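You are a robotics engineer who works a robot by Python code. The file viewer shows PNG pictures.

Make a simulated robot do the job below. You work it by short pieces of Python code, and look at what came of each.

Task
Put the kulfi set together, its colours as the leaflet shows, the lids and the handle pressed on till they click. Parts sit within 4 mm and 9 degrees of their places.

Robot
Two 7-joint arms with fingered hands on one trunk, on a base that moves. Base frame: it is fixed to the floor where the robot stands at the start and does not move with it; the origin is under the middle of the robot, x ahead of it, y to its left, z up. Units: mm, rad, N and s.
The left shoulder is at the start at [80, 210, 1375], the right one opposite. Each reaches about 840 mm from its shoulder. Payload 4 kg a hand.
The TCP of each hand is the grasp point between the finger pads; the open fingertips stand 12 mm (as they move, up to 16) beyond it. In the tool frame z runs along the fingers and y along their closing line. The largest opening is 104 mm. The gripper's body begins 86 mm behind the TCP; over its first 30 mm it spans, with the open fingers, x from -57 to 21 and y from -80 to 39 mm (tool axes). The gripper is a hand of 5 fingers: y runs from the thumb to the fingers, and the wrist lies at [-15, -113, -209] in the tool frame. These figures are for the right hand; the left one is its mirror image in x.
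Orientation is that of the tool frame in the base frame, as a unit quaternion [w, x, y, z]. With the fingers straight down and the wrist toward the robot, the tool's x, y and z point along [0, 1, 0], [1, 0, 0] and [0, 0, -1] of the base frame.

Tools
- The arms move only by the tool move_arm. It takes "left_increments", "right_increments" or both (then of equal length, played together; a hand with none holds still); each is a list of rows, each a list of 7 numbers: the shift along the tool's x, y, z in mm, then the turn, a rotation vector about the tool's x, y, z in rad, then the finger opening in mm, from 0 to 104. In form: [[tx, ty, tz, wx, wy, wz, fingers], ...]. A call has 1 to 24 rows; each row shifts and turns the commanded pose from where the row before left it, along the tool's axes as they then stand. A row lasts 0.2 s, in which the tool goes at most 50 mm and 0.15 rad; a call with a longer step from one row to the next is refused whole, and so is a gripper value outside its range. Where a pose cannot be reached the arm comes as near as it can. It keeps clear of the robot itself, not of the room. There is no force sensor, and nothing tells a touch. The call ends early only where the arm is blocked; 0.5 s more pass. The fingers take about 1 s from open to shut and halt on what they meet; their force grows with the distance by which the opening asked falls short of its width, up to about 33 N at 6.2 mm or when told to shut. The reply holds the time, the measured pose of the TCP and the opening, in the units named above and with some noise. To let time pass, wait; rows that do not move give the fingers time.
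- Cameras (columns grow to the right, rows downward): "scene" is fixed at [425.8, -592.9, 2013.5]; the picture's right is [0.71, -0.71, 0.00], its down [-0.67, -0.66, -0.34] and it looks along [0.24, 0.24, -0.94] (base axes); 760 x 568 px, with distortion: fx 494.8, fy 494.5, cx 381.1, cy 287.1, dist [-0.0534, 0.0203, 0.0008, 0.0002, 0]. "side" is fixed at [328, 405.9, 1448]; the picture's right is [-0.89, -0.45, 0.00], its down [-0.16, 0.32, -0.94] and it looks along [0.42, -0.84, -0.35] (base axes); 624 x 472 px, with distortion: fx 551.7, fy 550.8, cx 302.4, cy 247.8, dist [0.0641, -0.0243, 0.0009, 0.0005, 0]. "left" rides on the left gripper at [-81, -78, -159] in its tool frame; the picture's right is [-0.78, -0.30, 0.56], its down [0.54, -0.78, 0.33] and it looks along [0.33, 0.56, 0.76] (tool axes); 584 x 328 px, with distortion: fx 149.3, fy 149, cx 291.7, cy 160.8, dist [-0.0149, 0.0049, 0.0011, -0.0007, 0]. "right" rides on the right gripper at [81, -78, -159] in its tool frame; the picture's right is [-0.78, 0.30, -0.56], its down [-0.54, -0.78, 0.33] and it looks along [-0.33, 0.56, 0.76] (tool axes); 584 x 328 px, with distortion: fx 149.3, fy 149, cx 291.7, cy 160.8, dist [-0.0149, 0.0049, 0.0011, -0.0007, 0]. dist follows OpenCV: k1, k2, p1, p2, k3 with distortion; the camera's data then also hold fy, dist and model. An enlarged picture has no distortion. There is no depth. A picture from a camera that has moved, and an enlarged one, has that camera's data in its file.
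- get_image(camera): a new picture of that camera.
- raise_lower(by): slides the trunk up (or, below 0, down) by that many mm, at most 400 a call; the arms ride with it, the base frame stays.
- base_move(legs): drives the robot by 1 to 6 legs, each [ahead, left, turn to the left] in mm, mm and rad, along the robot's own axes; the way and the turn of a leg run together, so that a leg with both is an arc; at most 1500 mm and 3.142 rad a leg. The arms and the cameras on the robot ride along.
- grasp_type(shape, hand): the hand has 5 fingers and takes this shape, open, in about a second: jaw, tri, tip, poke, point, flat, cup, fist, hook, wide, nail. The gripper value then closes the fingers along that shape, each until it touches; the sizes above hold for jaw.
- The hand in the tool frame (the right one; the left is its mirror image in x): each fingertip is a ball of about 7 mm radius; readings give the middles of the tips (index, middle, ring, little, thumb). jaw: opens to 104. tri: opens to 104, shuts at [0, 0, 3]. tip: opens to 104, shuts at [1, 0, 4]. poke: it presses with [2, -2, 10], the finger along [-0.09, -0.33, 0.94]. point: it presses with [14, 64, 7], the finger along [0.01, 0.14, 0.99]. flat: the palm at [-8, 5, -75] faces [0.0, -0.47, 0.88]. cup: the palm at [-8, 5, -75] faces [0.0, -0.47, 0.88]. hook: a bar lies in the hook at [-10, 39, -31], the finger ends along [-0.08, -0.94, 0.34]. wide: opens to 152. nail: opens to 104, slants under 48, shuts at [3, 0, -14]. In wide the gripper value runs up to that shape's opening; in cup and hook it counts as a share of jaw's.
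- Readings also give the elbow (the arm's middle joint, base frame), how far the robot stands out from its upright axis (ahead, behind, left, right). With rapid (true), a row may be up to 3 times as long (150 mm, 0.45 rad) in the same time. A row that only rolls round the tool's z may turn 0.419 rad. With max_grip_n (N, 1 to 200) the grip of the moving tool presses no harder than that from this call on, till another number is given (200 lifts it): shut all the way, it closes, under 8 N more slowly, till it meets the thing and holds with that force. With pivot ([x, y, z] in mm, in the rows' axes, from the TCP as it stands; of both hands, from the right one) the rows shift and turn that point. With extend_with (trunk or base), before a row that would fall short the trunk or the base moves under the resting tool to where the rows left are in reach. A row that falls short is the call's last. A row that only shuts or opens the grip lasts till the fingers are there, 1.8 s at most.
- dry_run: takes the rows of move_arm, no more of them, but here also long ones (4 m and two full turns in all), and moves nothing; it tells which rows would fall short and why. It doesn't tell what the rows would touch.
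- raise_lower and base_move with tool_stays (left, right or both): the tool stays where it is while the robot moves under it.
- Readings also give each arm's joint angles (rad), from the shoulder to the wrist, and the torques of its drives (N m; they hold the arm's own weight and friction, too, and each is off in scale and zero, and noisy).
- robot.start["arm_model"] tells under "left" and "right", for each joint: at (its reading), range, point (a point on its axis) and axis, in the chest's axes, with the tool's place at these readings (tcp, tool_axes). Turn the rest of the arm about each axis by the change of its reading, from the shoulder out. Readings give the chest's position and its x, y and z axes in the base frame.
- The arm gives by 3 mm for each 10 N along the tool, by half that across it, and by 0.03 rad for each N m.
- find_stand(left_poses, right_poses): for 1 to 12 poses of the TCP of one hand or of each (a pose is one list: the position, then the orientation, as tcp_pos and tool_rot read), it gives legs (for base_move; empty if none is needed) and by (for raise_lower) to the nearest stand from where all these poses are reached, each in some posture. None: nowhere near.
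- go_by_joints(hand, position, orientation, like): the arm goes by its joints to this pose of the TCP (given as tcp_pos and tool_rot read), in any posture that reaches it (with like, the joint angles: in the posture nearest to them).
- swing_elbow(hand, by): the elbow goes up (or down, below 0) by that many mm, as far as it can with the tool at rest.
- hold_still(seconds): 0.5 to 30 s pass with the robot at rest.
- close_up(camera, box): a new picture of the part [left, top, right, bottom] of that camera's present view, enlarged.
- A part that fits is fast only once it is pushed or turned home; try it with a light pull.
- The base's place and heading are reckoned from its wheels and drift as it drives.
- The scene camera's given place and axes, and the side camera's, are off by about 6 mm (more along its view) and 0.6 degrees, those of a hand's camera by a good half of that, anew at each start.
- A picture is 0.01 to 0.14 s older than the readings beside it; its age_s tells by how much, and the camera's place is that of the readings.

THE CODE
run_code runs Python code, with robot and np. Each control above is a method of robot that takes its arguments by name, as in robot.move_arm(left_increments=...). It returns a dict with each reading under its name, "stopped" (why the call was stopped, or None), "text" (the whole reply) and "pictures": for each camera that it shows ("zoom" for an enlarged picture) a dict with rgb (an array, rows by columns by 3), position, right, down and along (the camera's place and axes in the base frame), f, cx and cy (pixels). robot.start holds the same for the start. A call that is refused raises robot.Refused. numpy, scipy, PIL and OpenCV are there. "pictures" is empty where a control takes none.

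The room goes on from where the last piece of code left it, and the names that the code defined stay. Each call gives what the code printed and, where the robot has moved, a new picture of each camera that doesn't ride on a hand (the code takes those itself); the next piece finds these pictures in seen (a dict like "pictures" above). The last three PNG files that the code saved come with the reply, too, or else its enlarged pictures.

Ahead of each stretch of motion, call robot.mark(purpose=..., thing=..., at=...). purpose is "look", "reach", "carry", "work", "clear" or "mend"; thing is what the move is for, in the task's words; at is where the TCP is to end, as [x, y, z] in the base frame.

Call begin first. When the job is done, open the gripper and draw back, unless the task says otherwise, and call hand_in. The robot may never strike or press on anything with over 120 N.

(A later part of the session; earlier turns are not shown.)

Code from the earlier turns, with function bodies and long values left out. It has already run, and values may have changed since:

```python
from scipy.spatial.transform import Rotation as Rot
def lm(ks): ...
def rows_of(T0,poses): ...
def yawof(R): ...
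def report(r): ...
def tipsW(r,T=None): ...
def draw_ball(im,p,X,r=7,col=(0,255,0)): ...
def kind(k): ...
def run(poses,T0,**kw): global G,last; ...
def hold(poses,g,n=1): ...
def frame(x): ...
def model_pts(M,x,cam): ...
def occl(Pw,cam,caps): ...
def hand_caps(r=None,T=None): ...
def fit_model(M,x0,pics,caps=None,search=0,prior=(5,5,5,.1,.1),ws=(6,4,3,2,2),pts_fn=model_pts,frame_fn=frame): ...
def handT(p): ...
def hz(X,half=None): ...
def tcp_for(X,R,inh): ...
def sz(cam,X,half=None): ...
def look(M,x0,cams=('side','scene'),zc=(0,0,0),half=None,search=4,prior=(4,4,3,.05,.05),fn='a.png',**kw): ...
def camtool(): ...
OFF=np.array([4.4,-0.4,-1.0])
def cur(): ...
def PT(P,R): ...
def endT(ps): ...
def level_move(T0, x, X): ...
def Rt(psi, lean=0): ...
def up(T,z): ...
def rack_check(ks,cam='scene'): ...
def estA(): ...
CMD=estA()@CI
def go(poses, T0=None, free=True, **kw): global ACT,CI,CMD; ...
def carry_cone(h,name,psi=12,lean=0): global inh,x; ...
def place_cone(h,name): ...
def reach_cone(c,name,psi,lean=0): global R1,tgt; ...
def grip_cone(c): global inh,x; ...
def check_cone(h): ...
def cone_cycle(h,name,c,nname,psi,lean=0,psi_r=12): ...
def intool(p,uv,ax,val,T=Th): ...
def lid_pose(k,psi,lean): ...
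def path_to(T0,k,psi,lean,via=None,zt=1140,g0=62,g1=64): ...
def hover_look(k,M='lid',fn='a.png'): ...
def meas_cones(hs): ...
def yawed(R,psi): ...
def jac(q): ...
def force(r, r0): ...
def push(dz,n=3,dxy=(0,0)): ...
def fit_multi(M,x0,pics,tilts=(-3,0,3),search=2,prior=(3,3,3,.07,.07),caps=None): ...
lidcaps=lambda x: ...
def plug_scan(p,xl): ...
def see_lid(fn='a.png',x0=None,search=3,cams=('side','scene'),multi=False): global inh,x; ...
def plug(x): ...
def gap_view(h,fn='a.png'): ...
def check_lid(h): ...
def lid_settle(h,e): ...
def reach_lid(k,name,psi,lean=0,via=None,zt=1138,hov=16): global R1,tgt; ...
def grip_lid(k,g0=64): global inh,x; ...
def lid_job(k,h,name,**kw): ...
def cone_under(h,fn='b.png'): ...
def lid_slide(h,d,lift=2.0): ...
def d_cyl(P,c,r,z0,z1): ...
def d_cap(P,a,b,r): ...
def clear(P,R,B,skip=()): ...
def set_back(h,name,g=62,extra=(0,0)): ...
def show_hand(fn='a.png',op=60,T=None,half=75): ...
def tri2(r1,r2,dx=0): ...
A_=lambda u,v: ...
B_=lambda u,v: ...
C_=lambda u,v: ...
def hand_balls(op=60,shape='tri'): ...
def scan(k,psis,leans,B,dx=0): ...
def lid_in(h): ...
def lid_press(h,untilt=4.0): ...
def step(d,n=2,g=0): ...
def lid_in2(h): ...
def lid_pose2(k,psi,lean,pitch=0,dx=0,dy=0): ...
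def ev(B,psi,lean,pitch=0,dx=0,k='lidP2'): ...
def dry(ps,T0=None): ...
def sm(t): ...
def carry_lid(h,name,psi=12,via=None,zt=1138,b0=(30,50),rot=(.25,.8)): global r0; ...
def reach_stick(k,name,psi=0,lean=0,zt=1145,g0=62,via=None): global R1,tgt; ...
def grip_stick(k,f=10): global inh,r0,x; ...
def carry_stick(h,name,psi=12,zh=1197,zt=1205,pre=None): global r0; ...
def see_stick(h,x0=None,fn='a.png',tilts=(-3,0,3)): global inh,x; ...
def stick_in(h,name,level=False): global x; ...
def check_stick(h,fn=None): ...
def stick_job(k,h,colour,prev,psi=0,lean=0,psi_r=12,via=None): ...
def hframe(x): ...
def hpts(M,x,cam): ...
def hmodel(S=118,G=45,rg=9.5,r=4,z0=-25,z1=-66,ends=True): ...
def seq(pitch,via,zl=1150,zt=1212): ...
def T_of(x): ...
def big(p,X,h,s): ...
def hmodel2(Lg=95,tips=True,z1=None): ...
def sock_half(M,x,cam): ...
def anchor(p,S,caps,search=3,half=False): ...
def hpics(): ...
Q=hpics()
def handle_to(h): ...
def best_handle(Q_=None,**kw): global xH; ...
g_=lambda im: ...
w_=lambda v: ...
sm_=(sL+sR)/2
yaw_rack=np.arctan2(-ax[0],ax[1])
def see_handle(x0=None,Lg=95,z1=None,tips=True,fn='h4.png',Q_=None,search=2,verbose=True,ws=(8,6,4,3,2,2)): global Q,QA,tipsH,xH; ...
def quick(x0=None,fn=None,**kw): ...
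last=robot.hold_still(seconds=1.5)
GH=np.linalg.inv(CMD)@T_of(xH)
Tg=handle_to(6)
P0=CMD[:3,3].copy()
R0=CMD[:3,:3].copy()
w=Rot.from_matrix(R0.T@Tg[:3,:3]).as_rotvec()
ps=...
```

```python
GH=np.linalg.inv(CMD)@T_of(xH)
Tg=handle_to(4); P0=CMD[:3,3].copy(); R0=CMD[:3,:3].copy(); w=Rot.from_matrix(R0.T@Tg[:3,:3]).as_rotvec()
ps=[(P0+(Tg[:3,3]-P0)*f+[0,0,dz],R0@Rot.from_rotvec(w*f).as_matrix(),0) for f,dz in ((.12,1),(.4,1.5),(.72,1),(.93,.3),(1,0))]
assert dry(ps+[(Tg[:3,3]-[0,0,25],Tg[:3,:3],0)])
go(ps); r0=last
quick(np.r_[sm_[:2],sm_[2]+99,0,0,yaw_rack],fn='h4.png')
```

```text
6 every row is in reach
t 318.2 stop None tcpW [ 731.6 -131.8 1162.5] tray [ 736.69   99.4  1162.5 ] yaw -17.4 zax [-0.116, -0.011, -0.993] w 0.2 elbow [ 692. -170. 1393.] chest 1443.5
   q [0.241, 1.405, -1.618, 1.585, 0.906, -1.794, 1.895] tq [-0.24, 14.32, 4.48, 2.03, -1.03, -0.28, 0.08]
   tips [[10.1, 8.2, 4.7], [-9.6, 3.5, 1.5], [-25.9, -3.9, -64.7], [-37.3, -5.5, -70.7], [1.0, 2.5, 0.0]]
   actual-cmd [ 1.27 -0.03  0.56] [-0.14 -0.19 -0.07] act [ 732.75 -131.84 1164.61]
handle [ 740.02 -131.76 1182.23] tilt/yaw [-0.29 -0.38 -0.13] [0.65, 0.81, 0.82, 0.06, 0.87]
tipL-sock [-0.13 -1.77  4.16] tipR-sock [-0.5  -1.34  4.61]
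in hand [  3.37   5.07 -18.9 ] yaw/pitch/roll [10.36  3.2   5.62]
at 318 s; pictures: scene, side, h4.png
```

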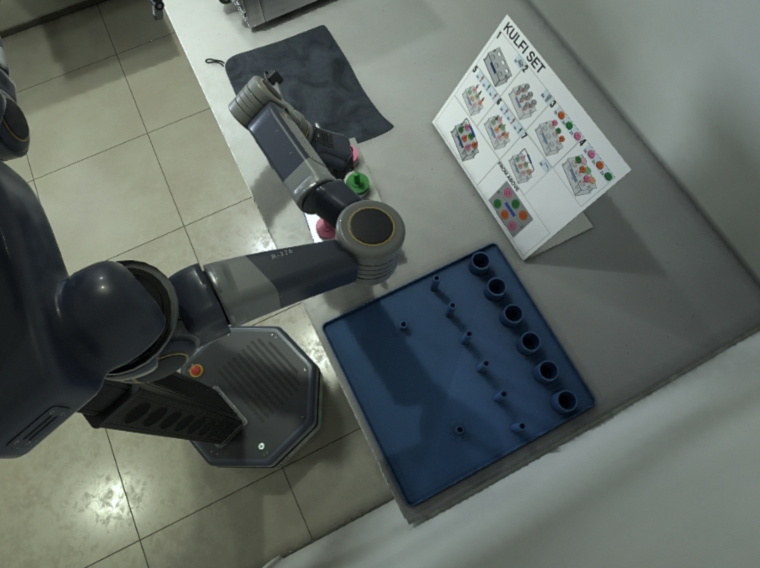

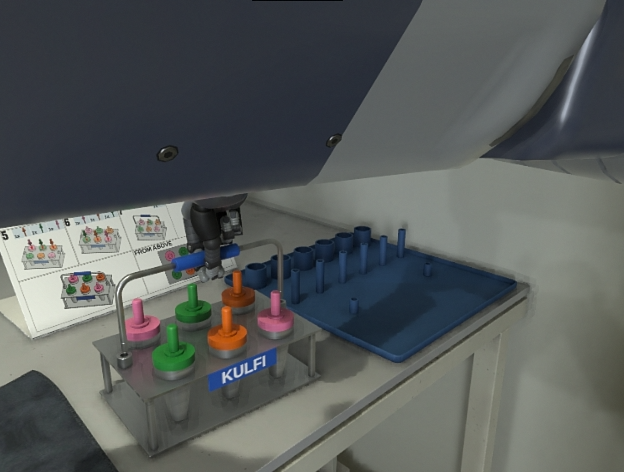

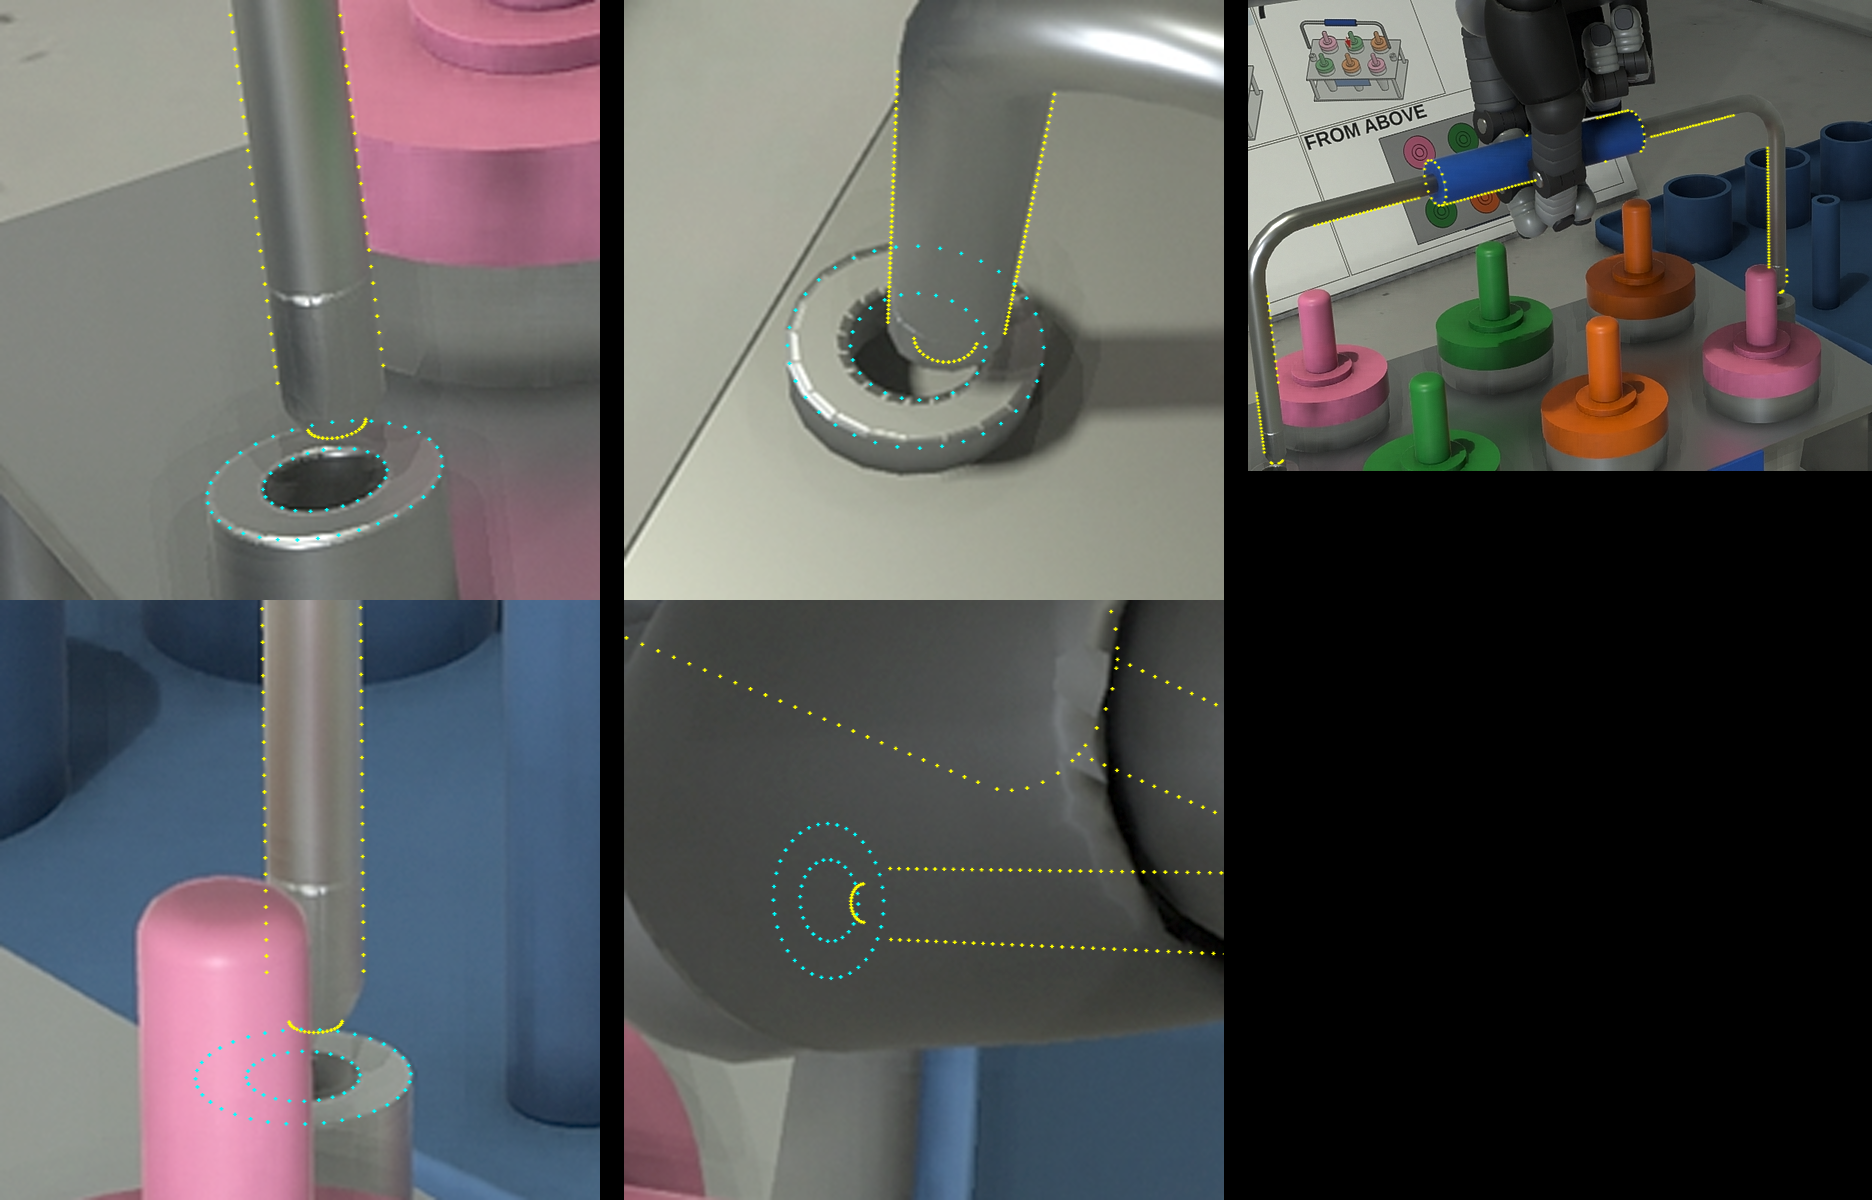

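```python
P1=CMD[:3,3]+[0.35,1.55,-1.8]; Rg=CMD[:3,:3].copy()
ps=[(P1-[0,0,z],Rg,0) for z in (0,2.2,4.6,8,11)]
x1=xH+np.r_[0.35,1.55,-12.8,0,0,0]
go(ps,free=False); print('F',force(last,r0))
quick(x1,fn='h4.png',tips=False,z1=-82)
```

```text
t 319.6 stop None tcpW [ 731.4 -129.4 1151.4] tray [ 735.76  101.62 1151.4 ] yaw -17.4 zax [-0.116, -0.011, -0.993] w 0.2 elbow [ 689. -170. 1385.] chest 1443.5
   q [0.232, 1.379, -1.635, 1.569, 0.881, -1.775, 1.901] tq [0.28, 14.39, 4.41, 2.19, -1.03, -0.24, 0.07]
   tips [[10.1, 8.2, 4.7], [-9.6, 3.5, 1.5], [-25.9, -3.9, -64.7], [-37.3, -5.5, -70.7], [1.0, 2.5, 0.0]]
   actual-cmd [ 0.06  0.13 -0.76] [-0.12 -0.14 -0.06] act [ 732.18 -130.13 1150.6 ]
F [-0.13  0.35  0.08]
handle [ 740.6  -129.26 1170.01] tilt/yaw [-0.35 -0.56 -0.1 ] [0.73, 0.76, 0.9, 0.41, 0.89]
tipL-sock [ 0.72  0.65 -8.01] tipR-sock [ 0.42  1.04 -7.65]
in hand [  4.24   4.66 -19.51] yaw/pitch/roll [10.38  3.22  5.81]
at 320 s; pictures: scene, side, h4.png
```

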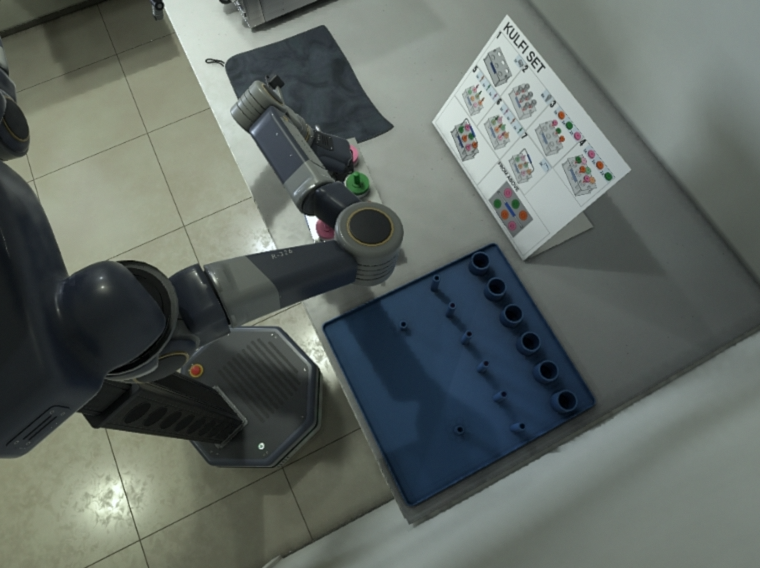

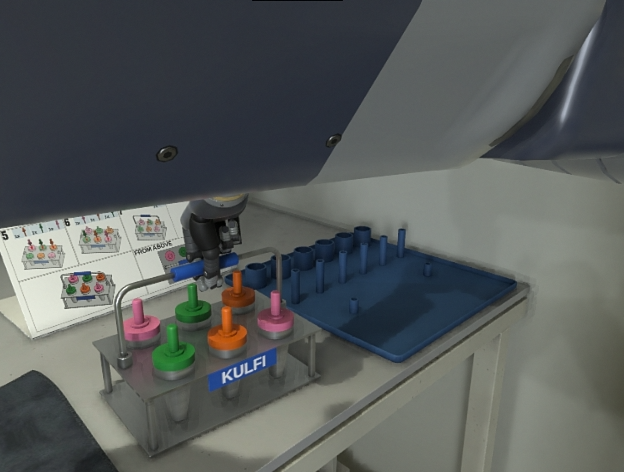

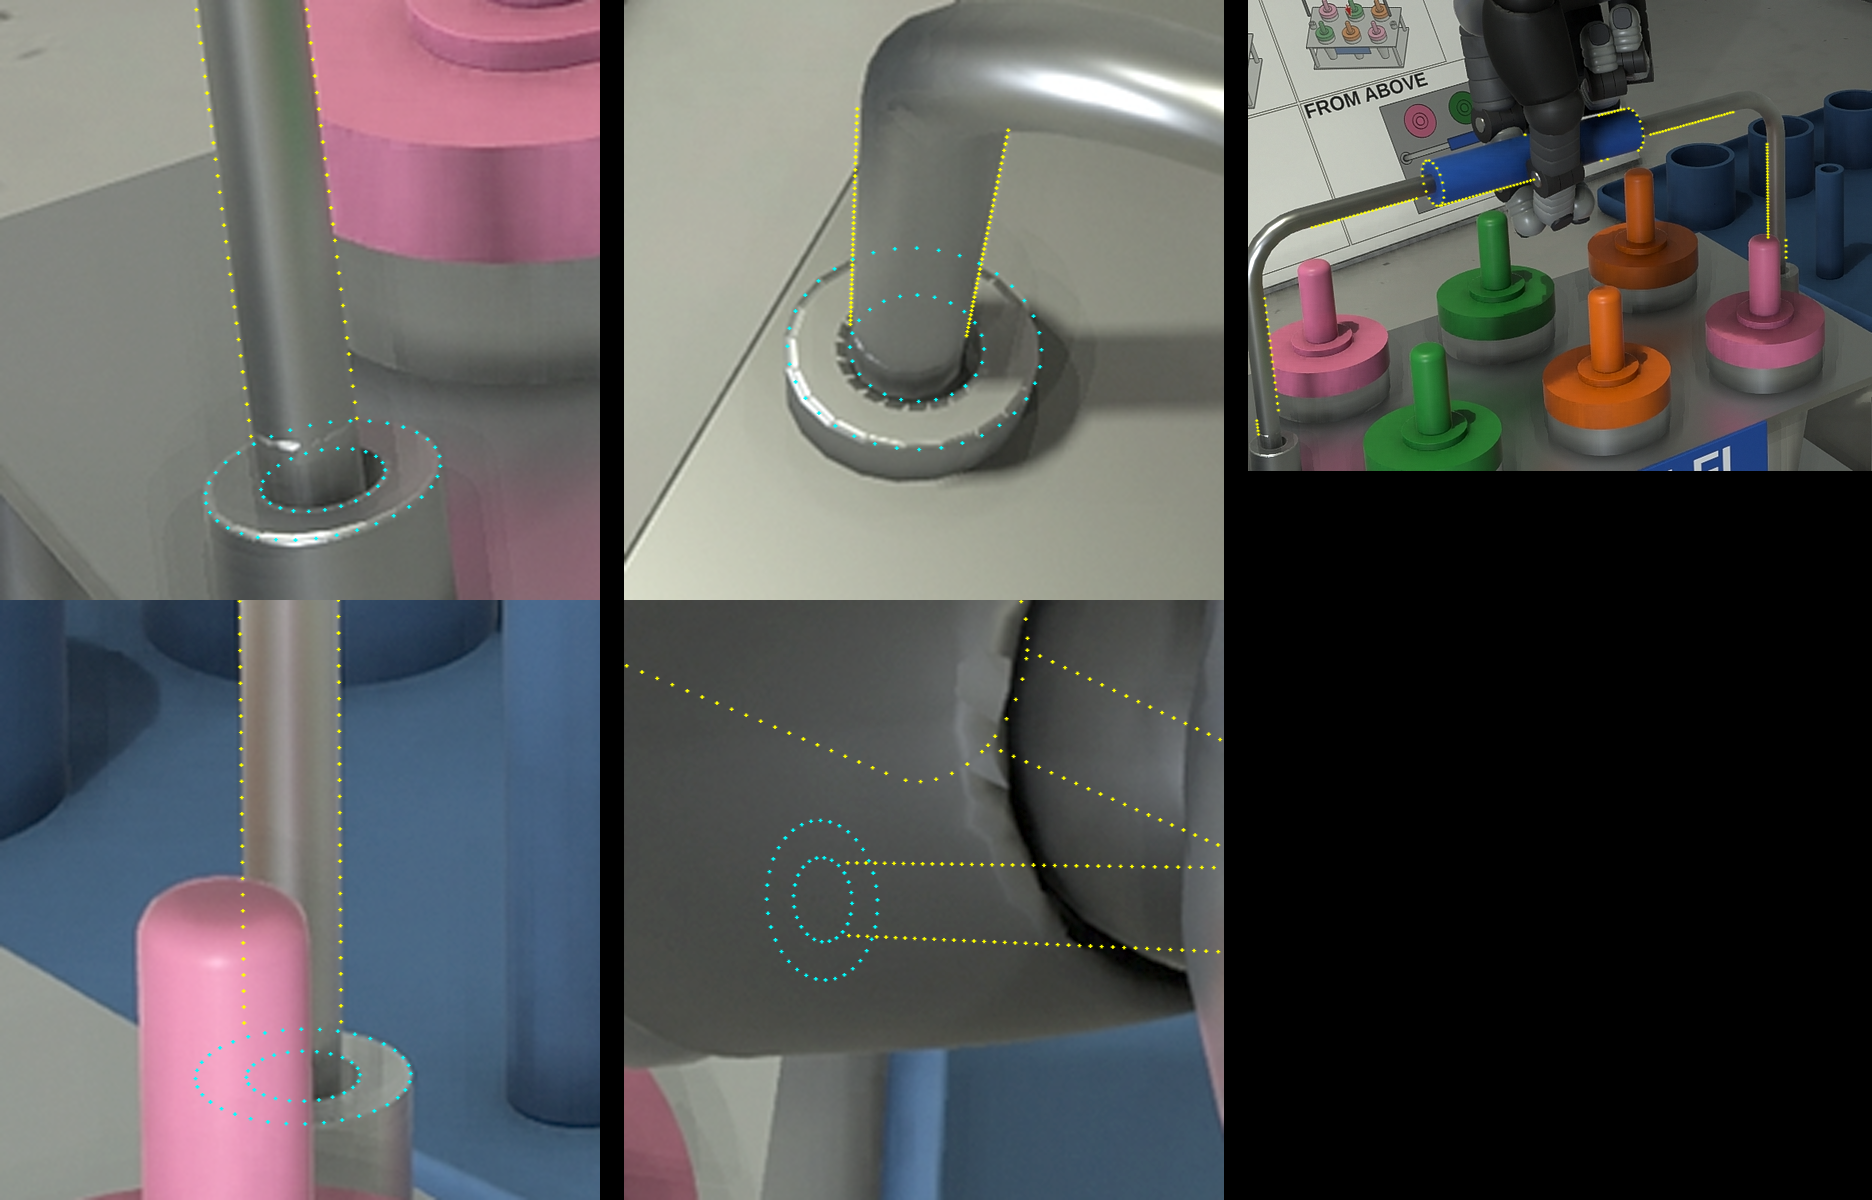

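```python
r0=last; x1=xH+np.r_[-.3,-.5,-4,0,0,0]
d=np.array([-.3,-.5,-6.0]); go([(CMD[:3,3]+d*(i+1)/3,CMD[:3,:3],0) for i in range(3)],free=False); print('F',force(last,r0))
quick(x1,fn='h4.png',tips=False,z1=-79)
```

```text
t 320.4 stop None tcpW [ 732.3 -129.8 1145.8] tray [ 736.74  101.52 1145.8 ] yaw -17.4 zax [-0.115, -0.012, -0.993] w 0.2 elbow [ 687. -171. 1383.] chest 1443.6
   q [0.236, 1.368, -1.644, 1.566, 0.869, -1.766, 1.902] tq [0.02, 12.67, 3.54, 1.83, -0.46, -0.18, -0.03]
   tips [[10.1, 8.2, 4.7], [-9.6, 3.5, 1.5], [-25.9, -3.9, -64.7], [-37.3, -5.5, -70.7], [1.0, 2.5, 0.0]]
   actual-cmd [-0.39  0.59  0.94] [-0.18 -0.18 -0.09] act [ 731.43 -130.18 1146.31]
F [ 0.69 -0.02  4.12]
handle [ 740.17 -130.15 1165.27] tilt/yaw [-0.12 -0.4  -0.16] [0.86, 0.88, 0.92, 0.24, 0.9]
tipL-sock [  0.13   0.09 -12.46] tipR-sock [ -0.38   0.58 -12.69]
in hand [  3.75   4.66 -20.74] yaw/pitch/roll [10.34  3.36  5.55]
at 320 s; pictures: scene, side, h4.png
```

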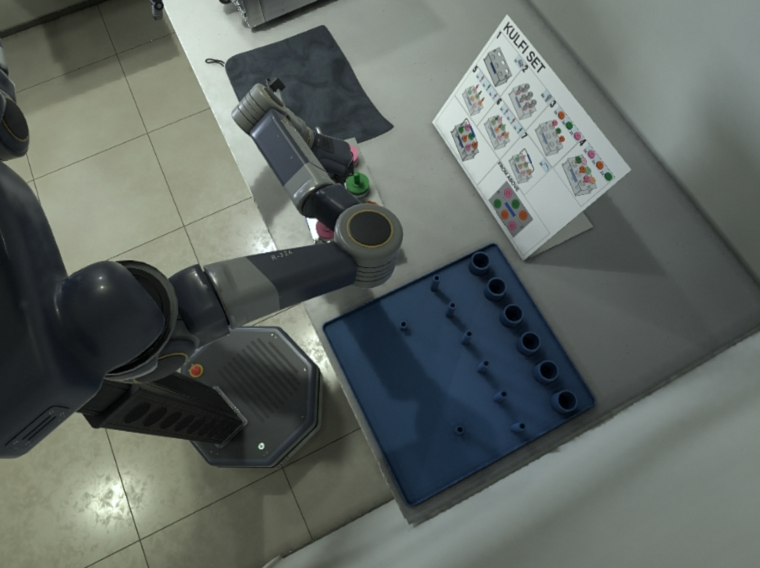

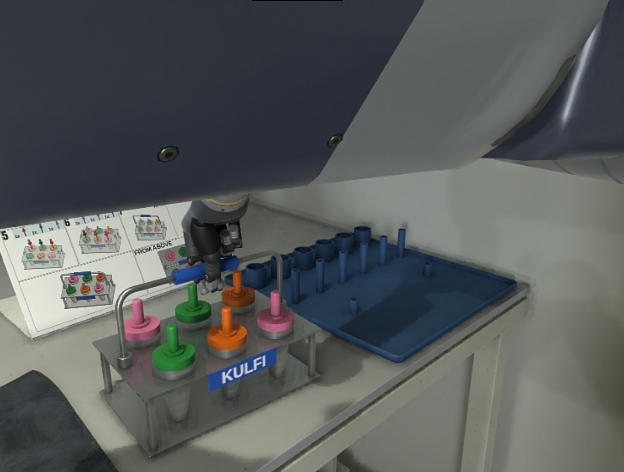

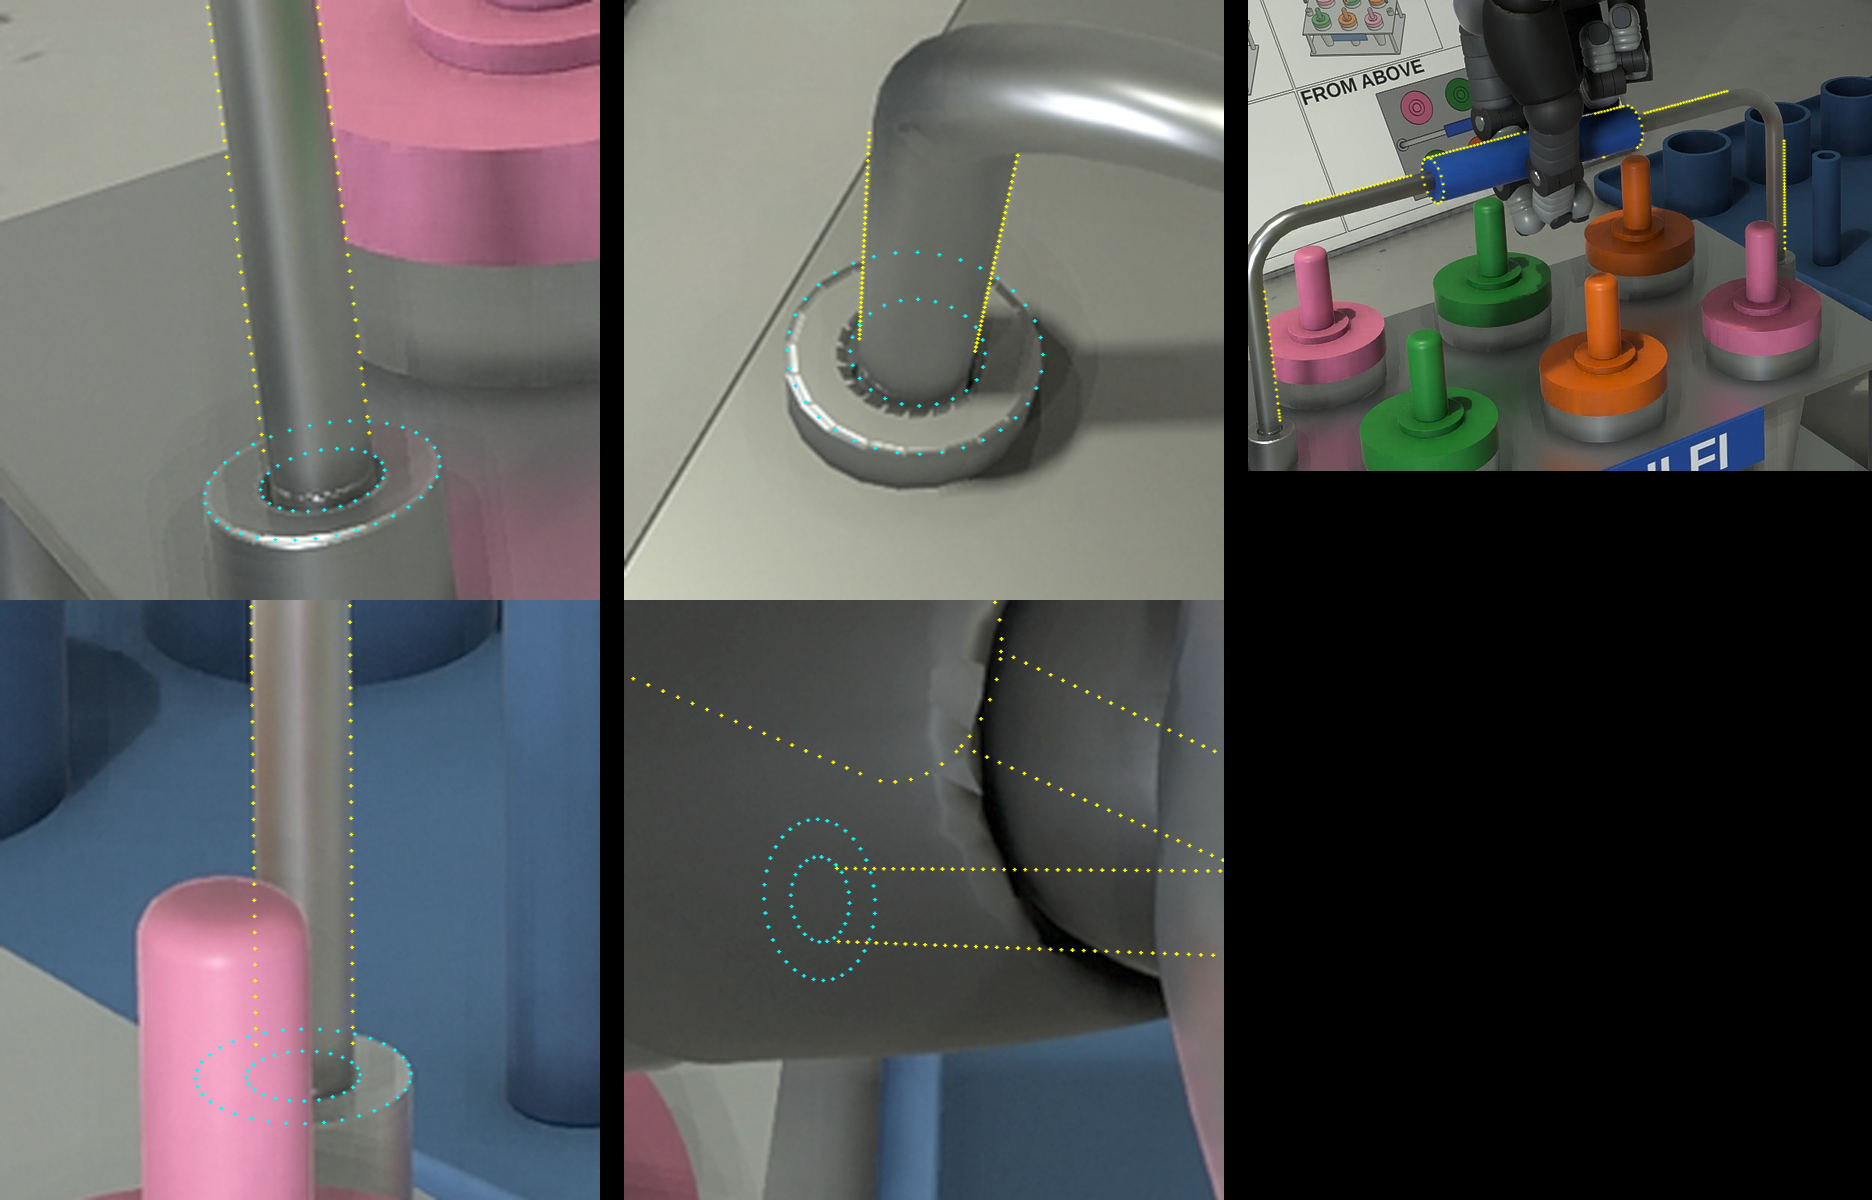

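```python
robot.mark(purpose='work',thing='the handle',at=list(CMD[:3,3]-[0,0,2]-OFF))
x1=xH+np.r_[0,0,-1,0,0,0]
push(6,3)
quick(x1,fn='h4.png',tips=False,z1=-79)
```

```text
t 321.3 stop None tcpW [ 733.  -130.9 1143.2] tray [ 737.75  100.69 1143.2 ] yaw -17.3 zax [-0.116, -0.015, -0.993] w 0.4 elbow [ 690. -169. 1381.] chest 1443.5
   q [0.234, 1.363, -1.644, 1.557, 0.864, -1.765, 1.897] tq [-0.57, 9.09, 2.25, 1.87, 0.55, 0.15, 0.12]
   tips [[10.1, 8.2, 4.7], [-9.6, 2.5, 1.0], [-25.9, -3.9, -64.7], [-37.3, -5.5, -70.7], [2.0, 2.0, -0.7]]
   actual-cmd [ 0.18 -0.24  4.91] [-0.26 -0.21 -0.14] act [ 732.   -131.01 1144.28]
F [ 2.12 -1.07 11.72]
handle [ 740.62 -130.3  1164.24] tilt/yaw [-0.09 -0.3  -0.16] [0.68, 0.87, 0.9, 0.24, 0.91]
tipL-sock [  0.4   -0.02 -13.53] tipR-sock [ -0.11   0.48 -13.68]
in hand [  3.51   4.67 -25.73] yaw/pitch/roll [10.34  3.35  5.44]
at 321 s; pictures: scene, side, h4.png
```

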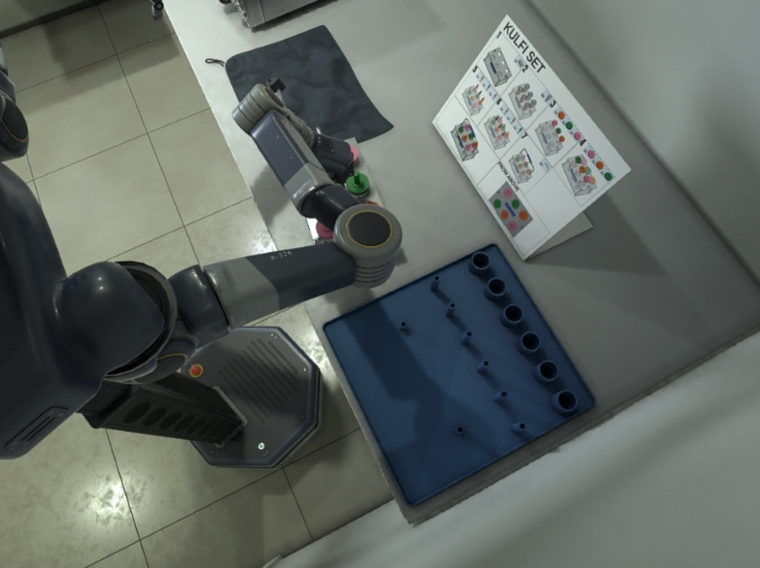

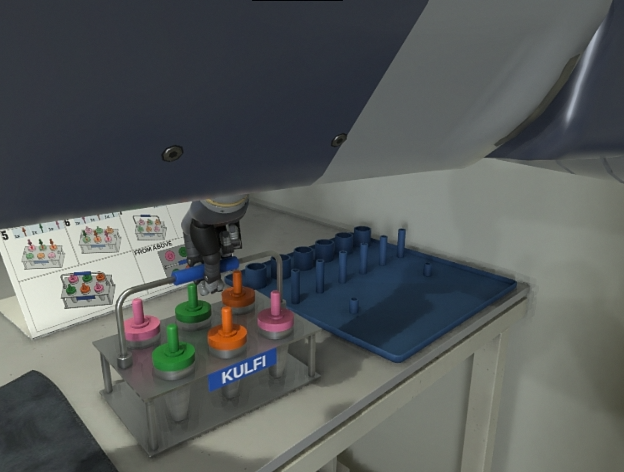

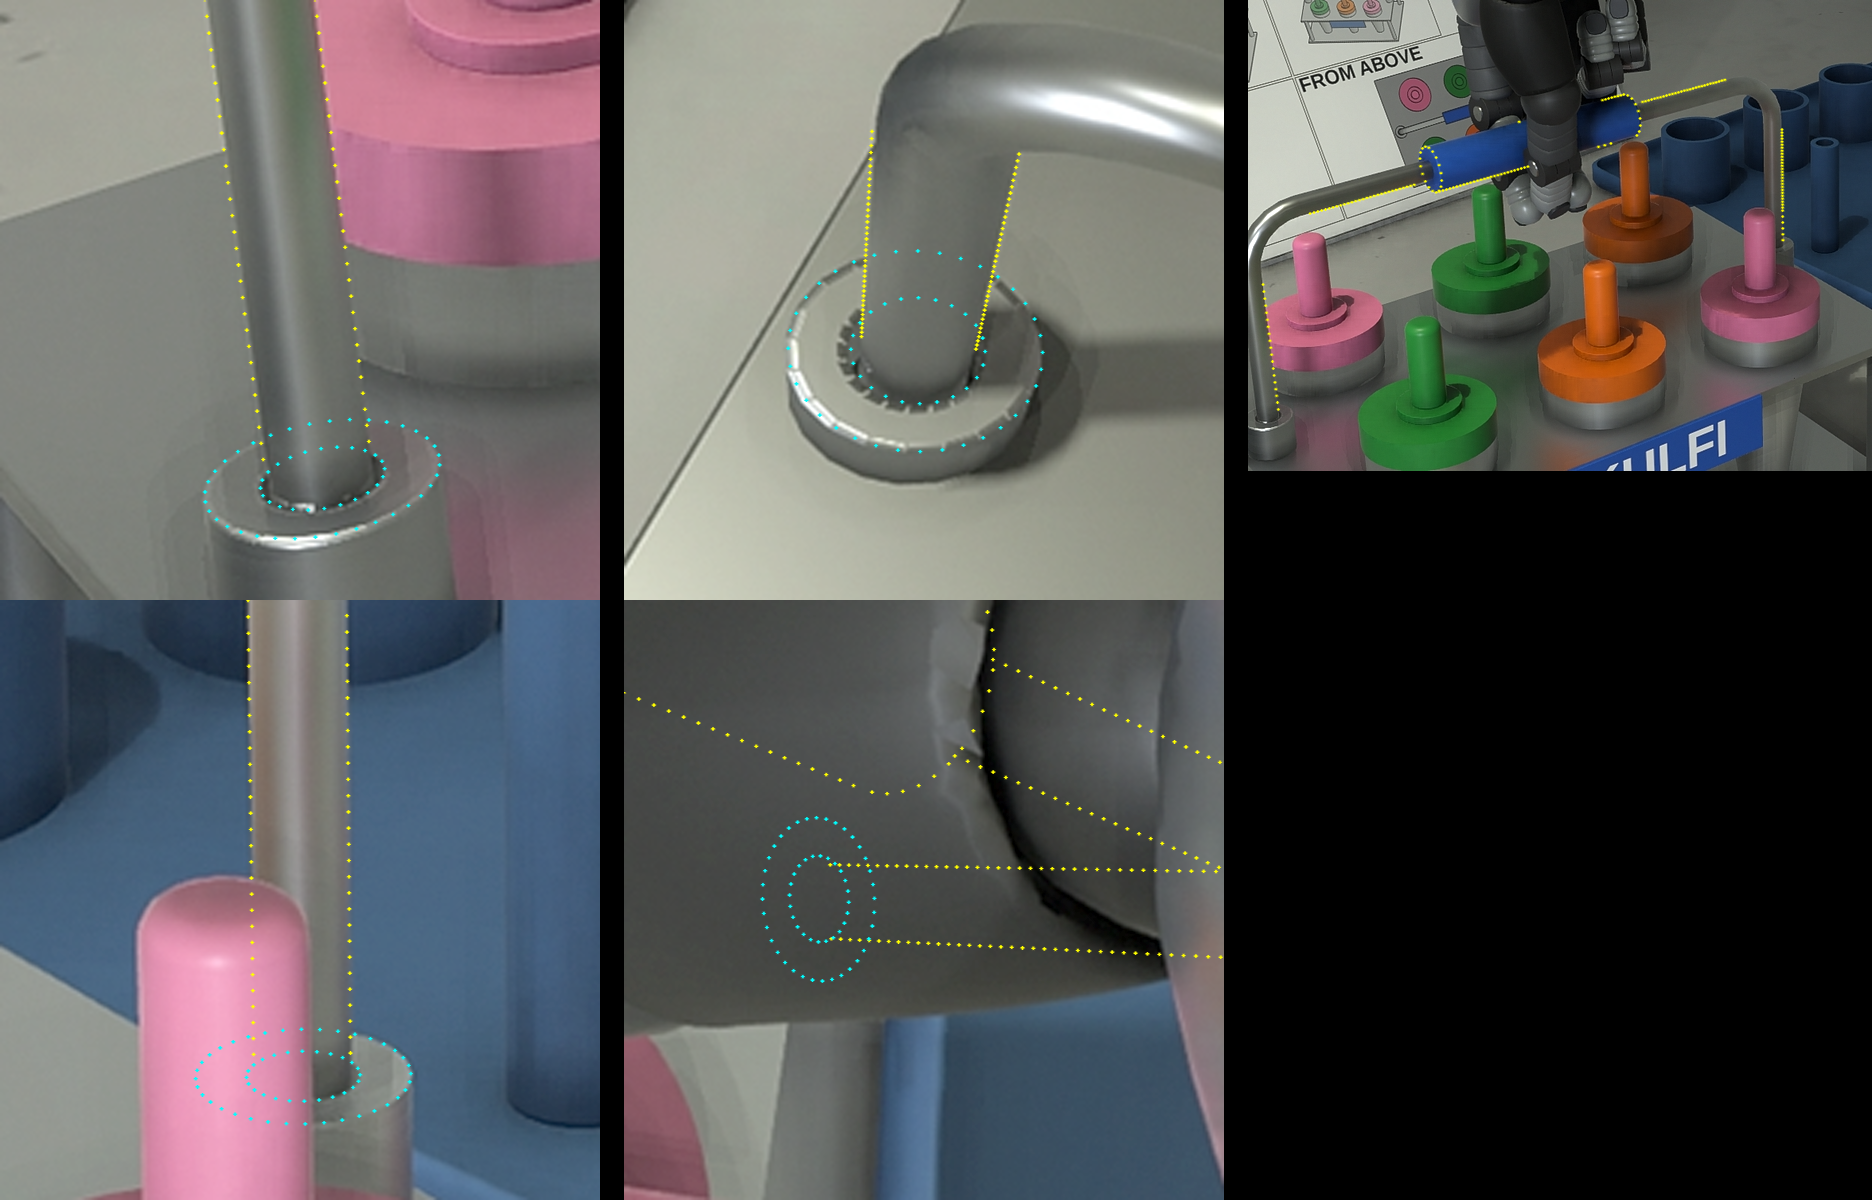

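```python
x1=xH.copy(); Q12=Q
push(8,3,dxy=(0.6,-0.3))
quick(x1,fn='h4.png',tips=False,z1=-79)
```

```text
t 322.4 stop None tcpW [ 733.6 -131.8 1143.7] tray [ 738.6   100.01 1143.7 ] yaw -17.3 zax [-0.108, -0.031, -0.994] w 0.2 elbow [ 689. -165. 1381.] chest 1442.7
   q [0.225, 1.361, -1.649, 1.538, 0.855, -1.763, 1.887] tq [-0.15, 4.45, 0.4, 0.52, 1.2, 1.12, 0.41]
   tips [[9.2, 7.3, 4.1], [-9.0, 2.0, 2.2], [-25.0, -4.0, -66.9], [-37.3, -5.5, -70.7], [1.2, -0.2, 0.4]]
   actual-cmd [ 1.83 -2.27 13.25] [-1.22 -0.4  -0.07] act [ 734.25 -133.34 1144.62]
F [-1.2  -2.2  25.39]
handle [ 740.84 -130.3  1164.15] tilt/yaw [ 0.02 -0.   -0.18] [0.66, 0.89, 0.81, 0.11, 0.94]
tipL-sock [  0.16   0.16 -13.66] tipR-sock [ -0.4    0.68 -13.73]
in hand [  2.95   3.48 -33.55] yaw/pitch/roll [10.32  3.33  5.14]
at 322 s; pictures: scene, side, h4.png
```

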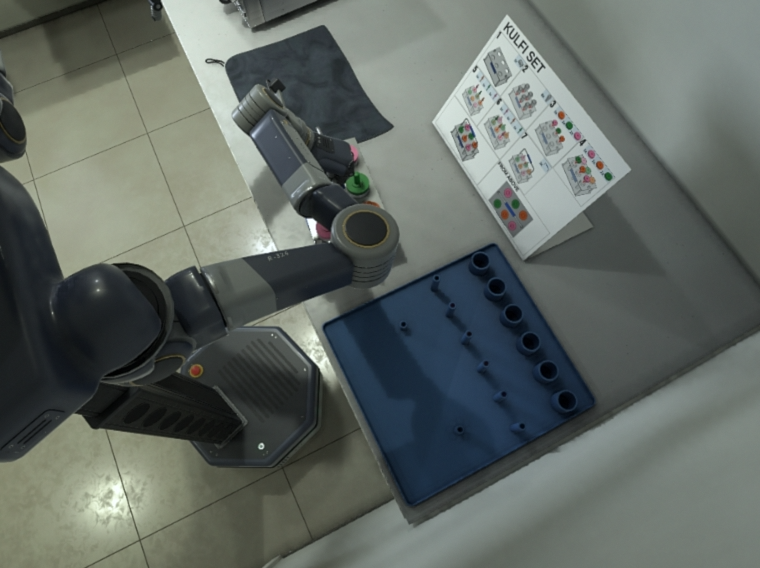

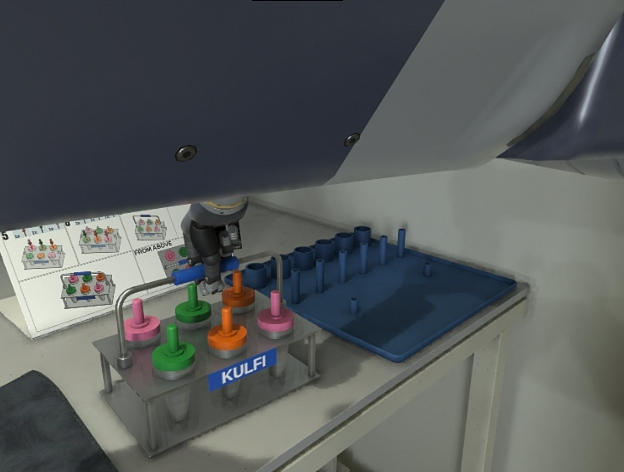

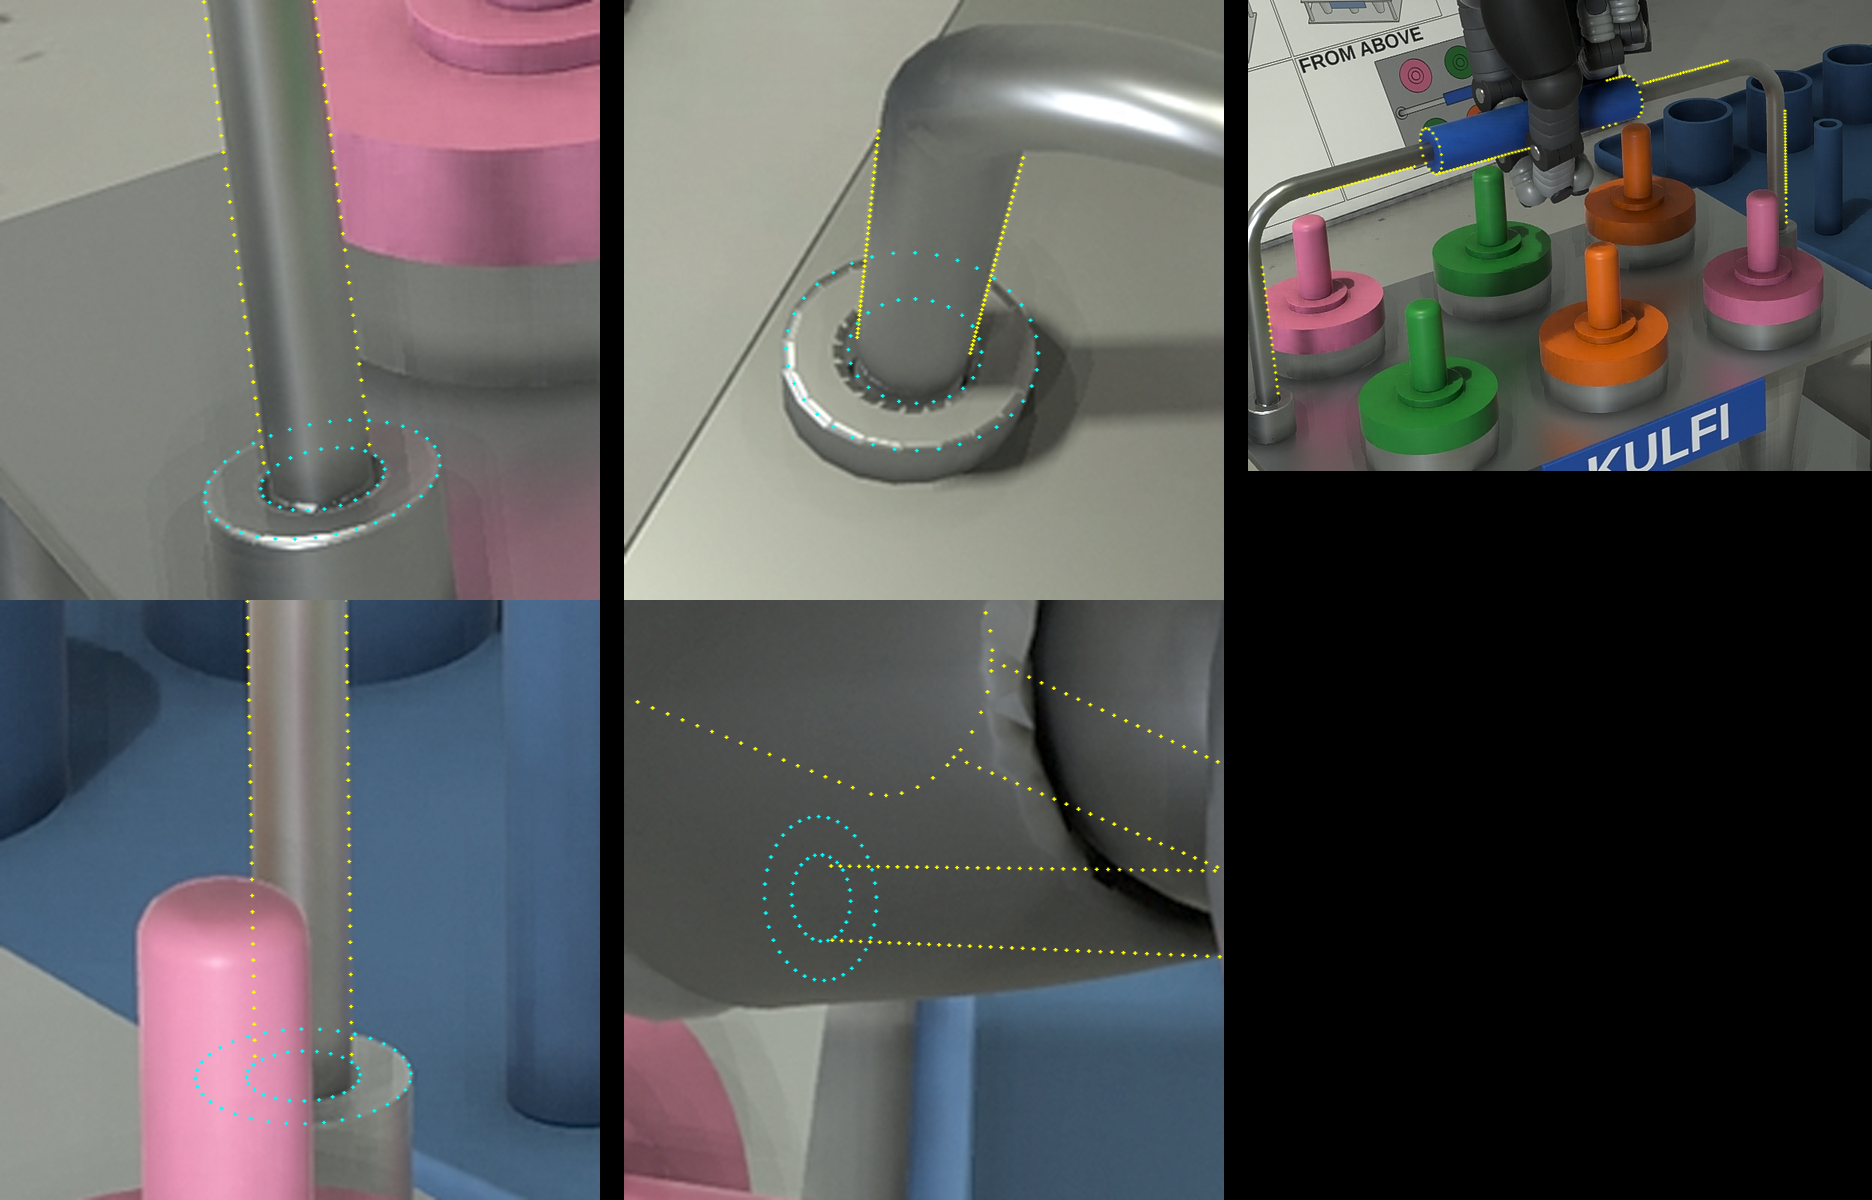

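```python
x1=xH.copy()
d=np.array([-0.6,0.3,15.0]); go([(CMD[:3,3]+d*f,CMD[:3,:3],0) for f in (.3,.6,.82,.94,1)],free=False); print('F',force(last,r0))
quick(x1,fn='h4.png',tips=False,z1=-79)
```

```text
t 323.7 stop None tcpW [ 732.4 -130.9 1143.4] tray [ 737.18  100.5  1143.4 ] yaw -17.3 zax [-0.123, -0.01, -0.992] w 0.2 elbow [ 689. -169. 1384.] chest 1446.0
   q [0.236, 1.368, -1.649, 1.56, 0.876, -1.761, 1.901] tq [0.76, 15.41, 5.32, 2.55, -1.19, -0.37, 0.16]
   tips [[8.7, 7.2, 4.1], [-9.8, 1.4, 0.8], [-25.6, -4.4, -65.7], [-37.3, -5.5, -70.7], [1.5, 1.4, -0.1]]
   actual-cmd [-0.21 -0.35 -1.87] [-0.12  0.35 -0.13] act [ 731.61 -131.12 1144.5 ]
F [ 0.37  0.3  -3.31]
handle [ 740.75 -130.35 1164.23] tilt/yaw [-0.03 -0.15 -0.15] [0.67, 0.84, 0.86, 0.12, 0.92]
tipL-sock [  0.27   0.04 -13.55] tipR-sock [ -0.21   0.52 -13.69]
in hand [  4.06   5.44 -18.78] yaw/pitch/roll [10.34  3.34  5.29]
at 324 s; pictures: scene, side, h4.png
```

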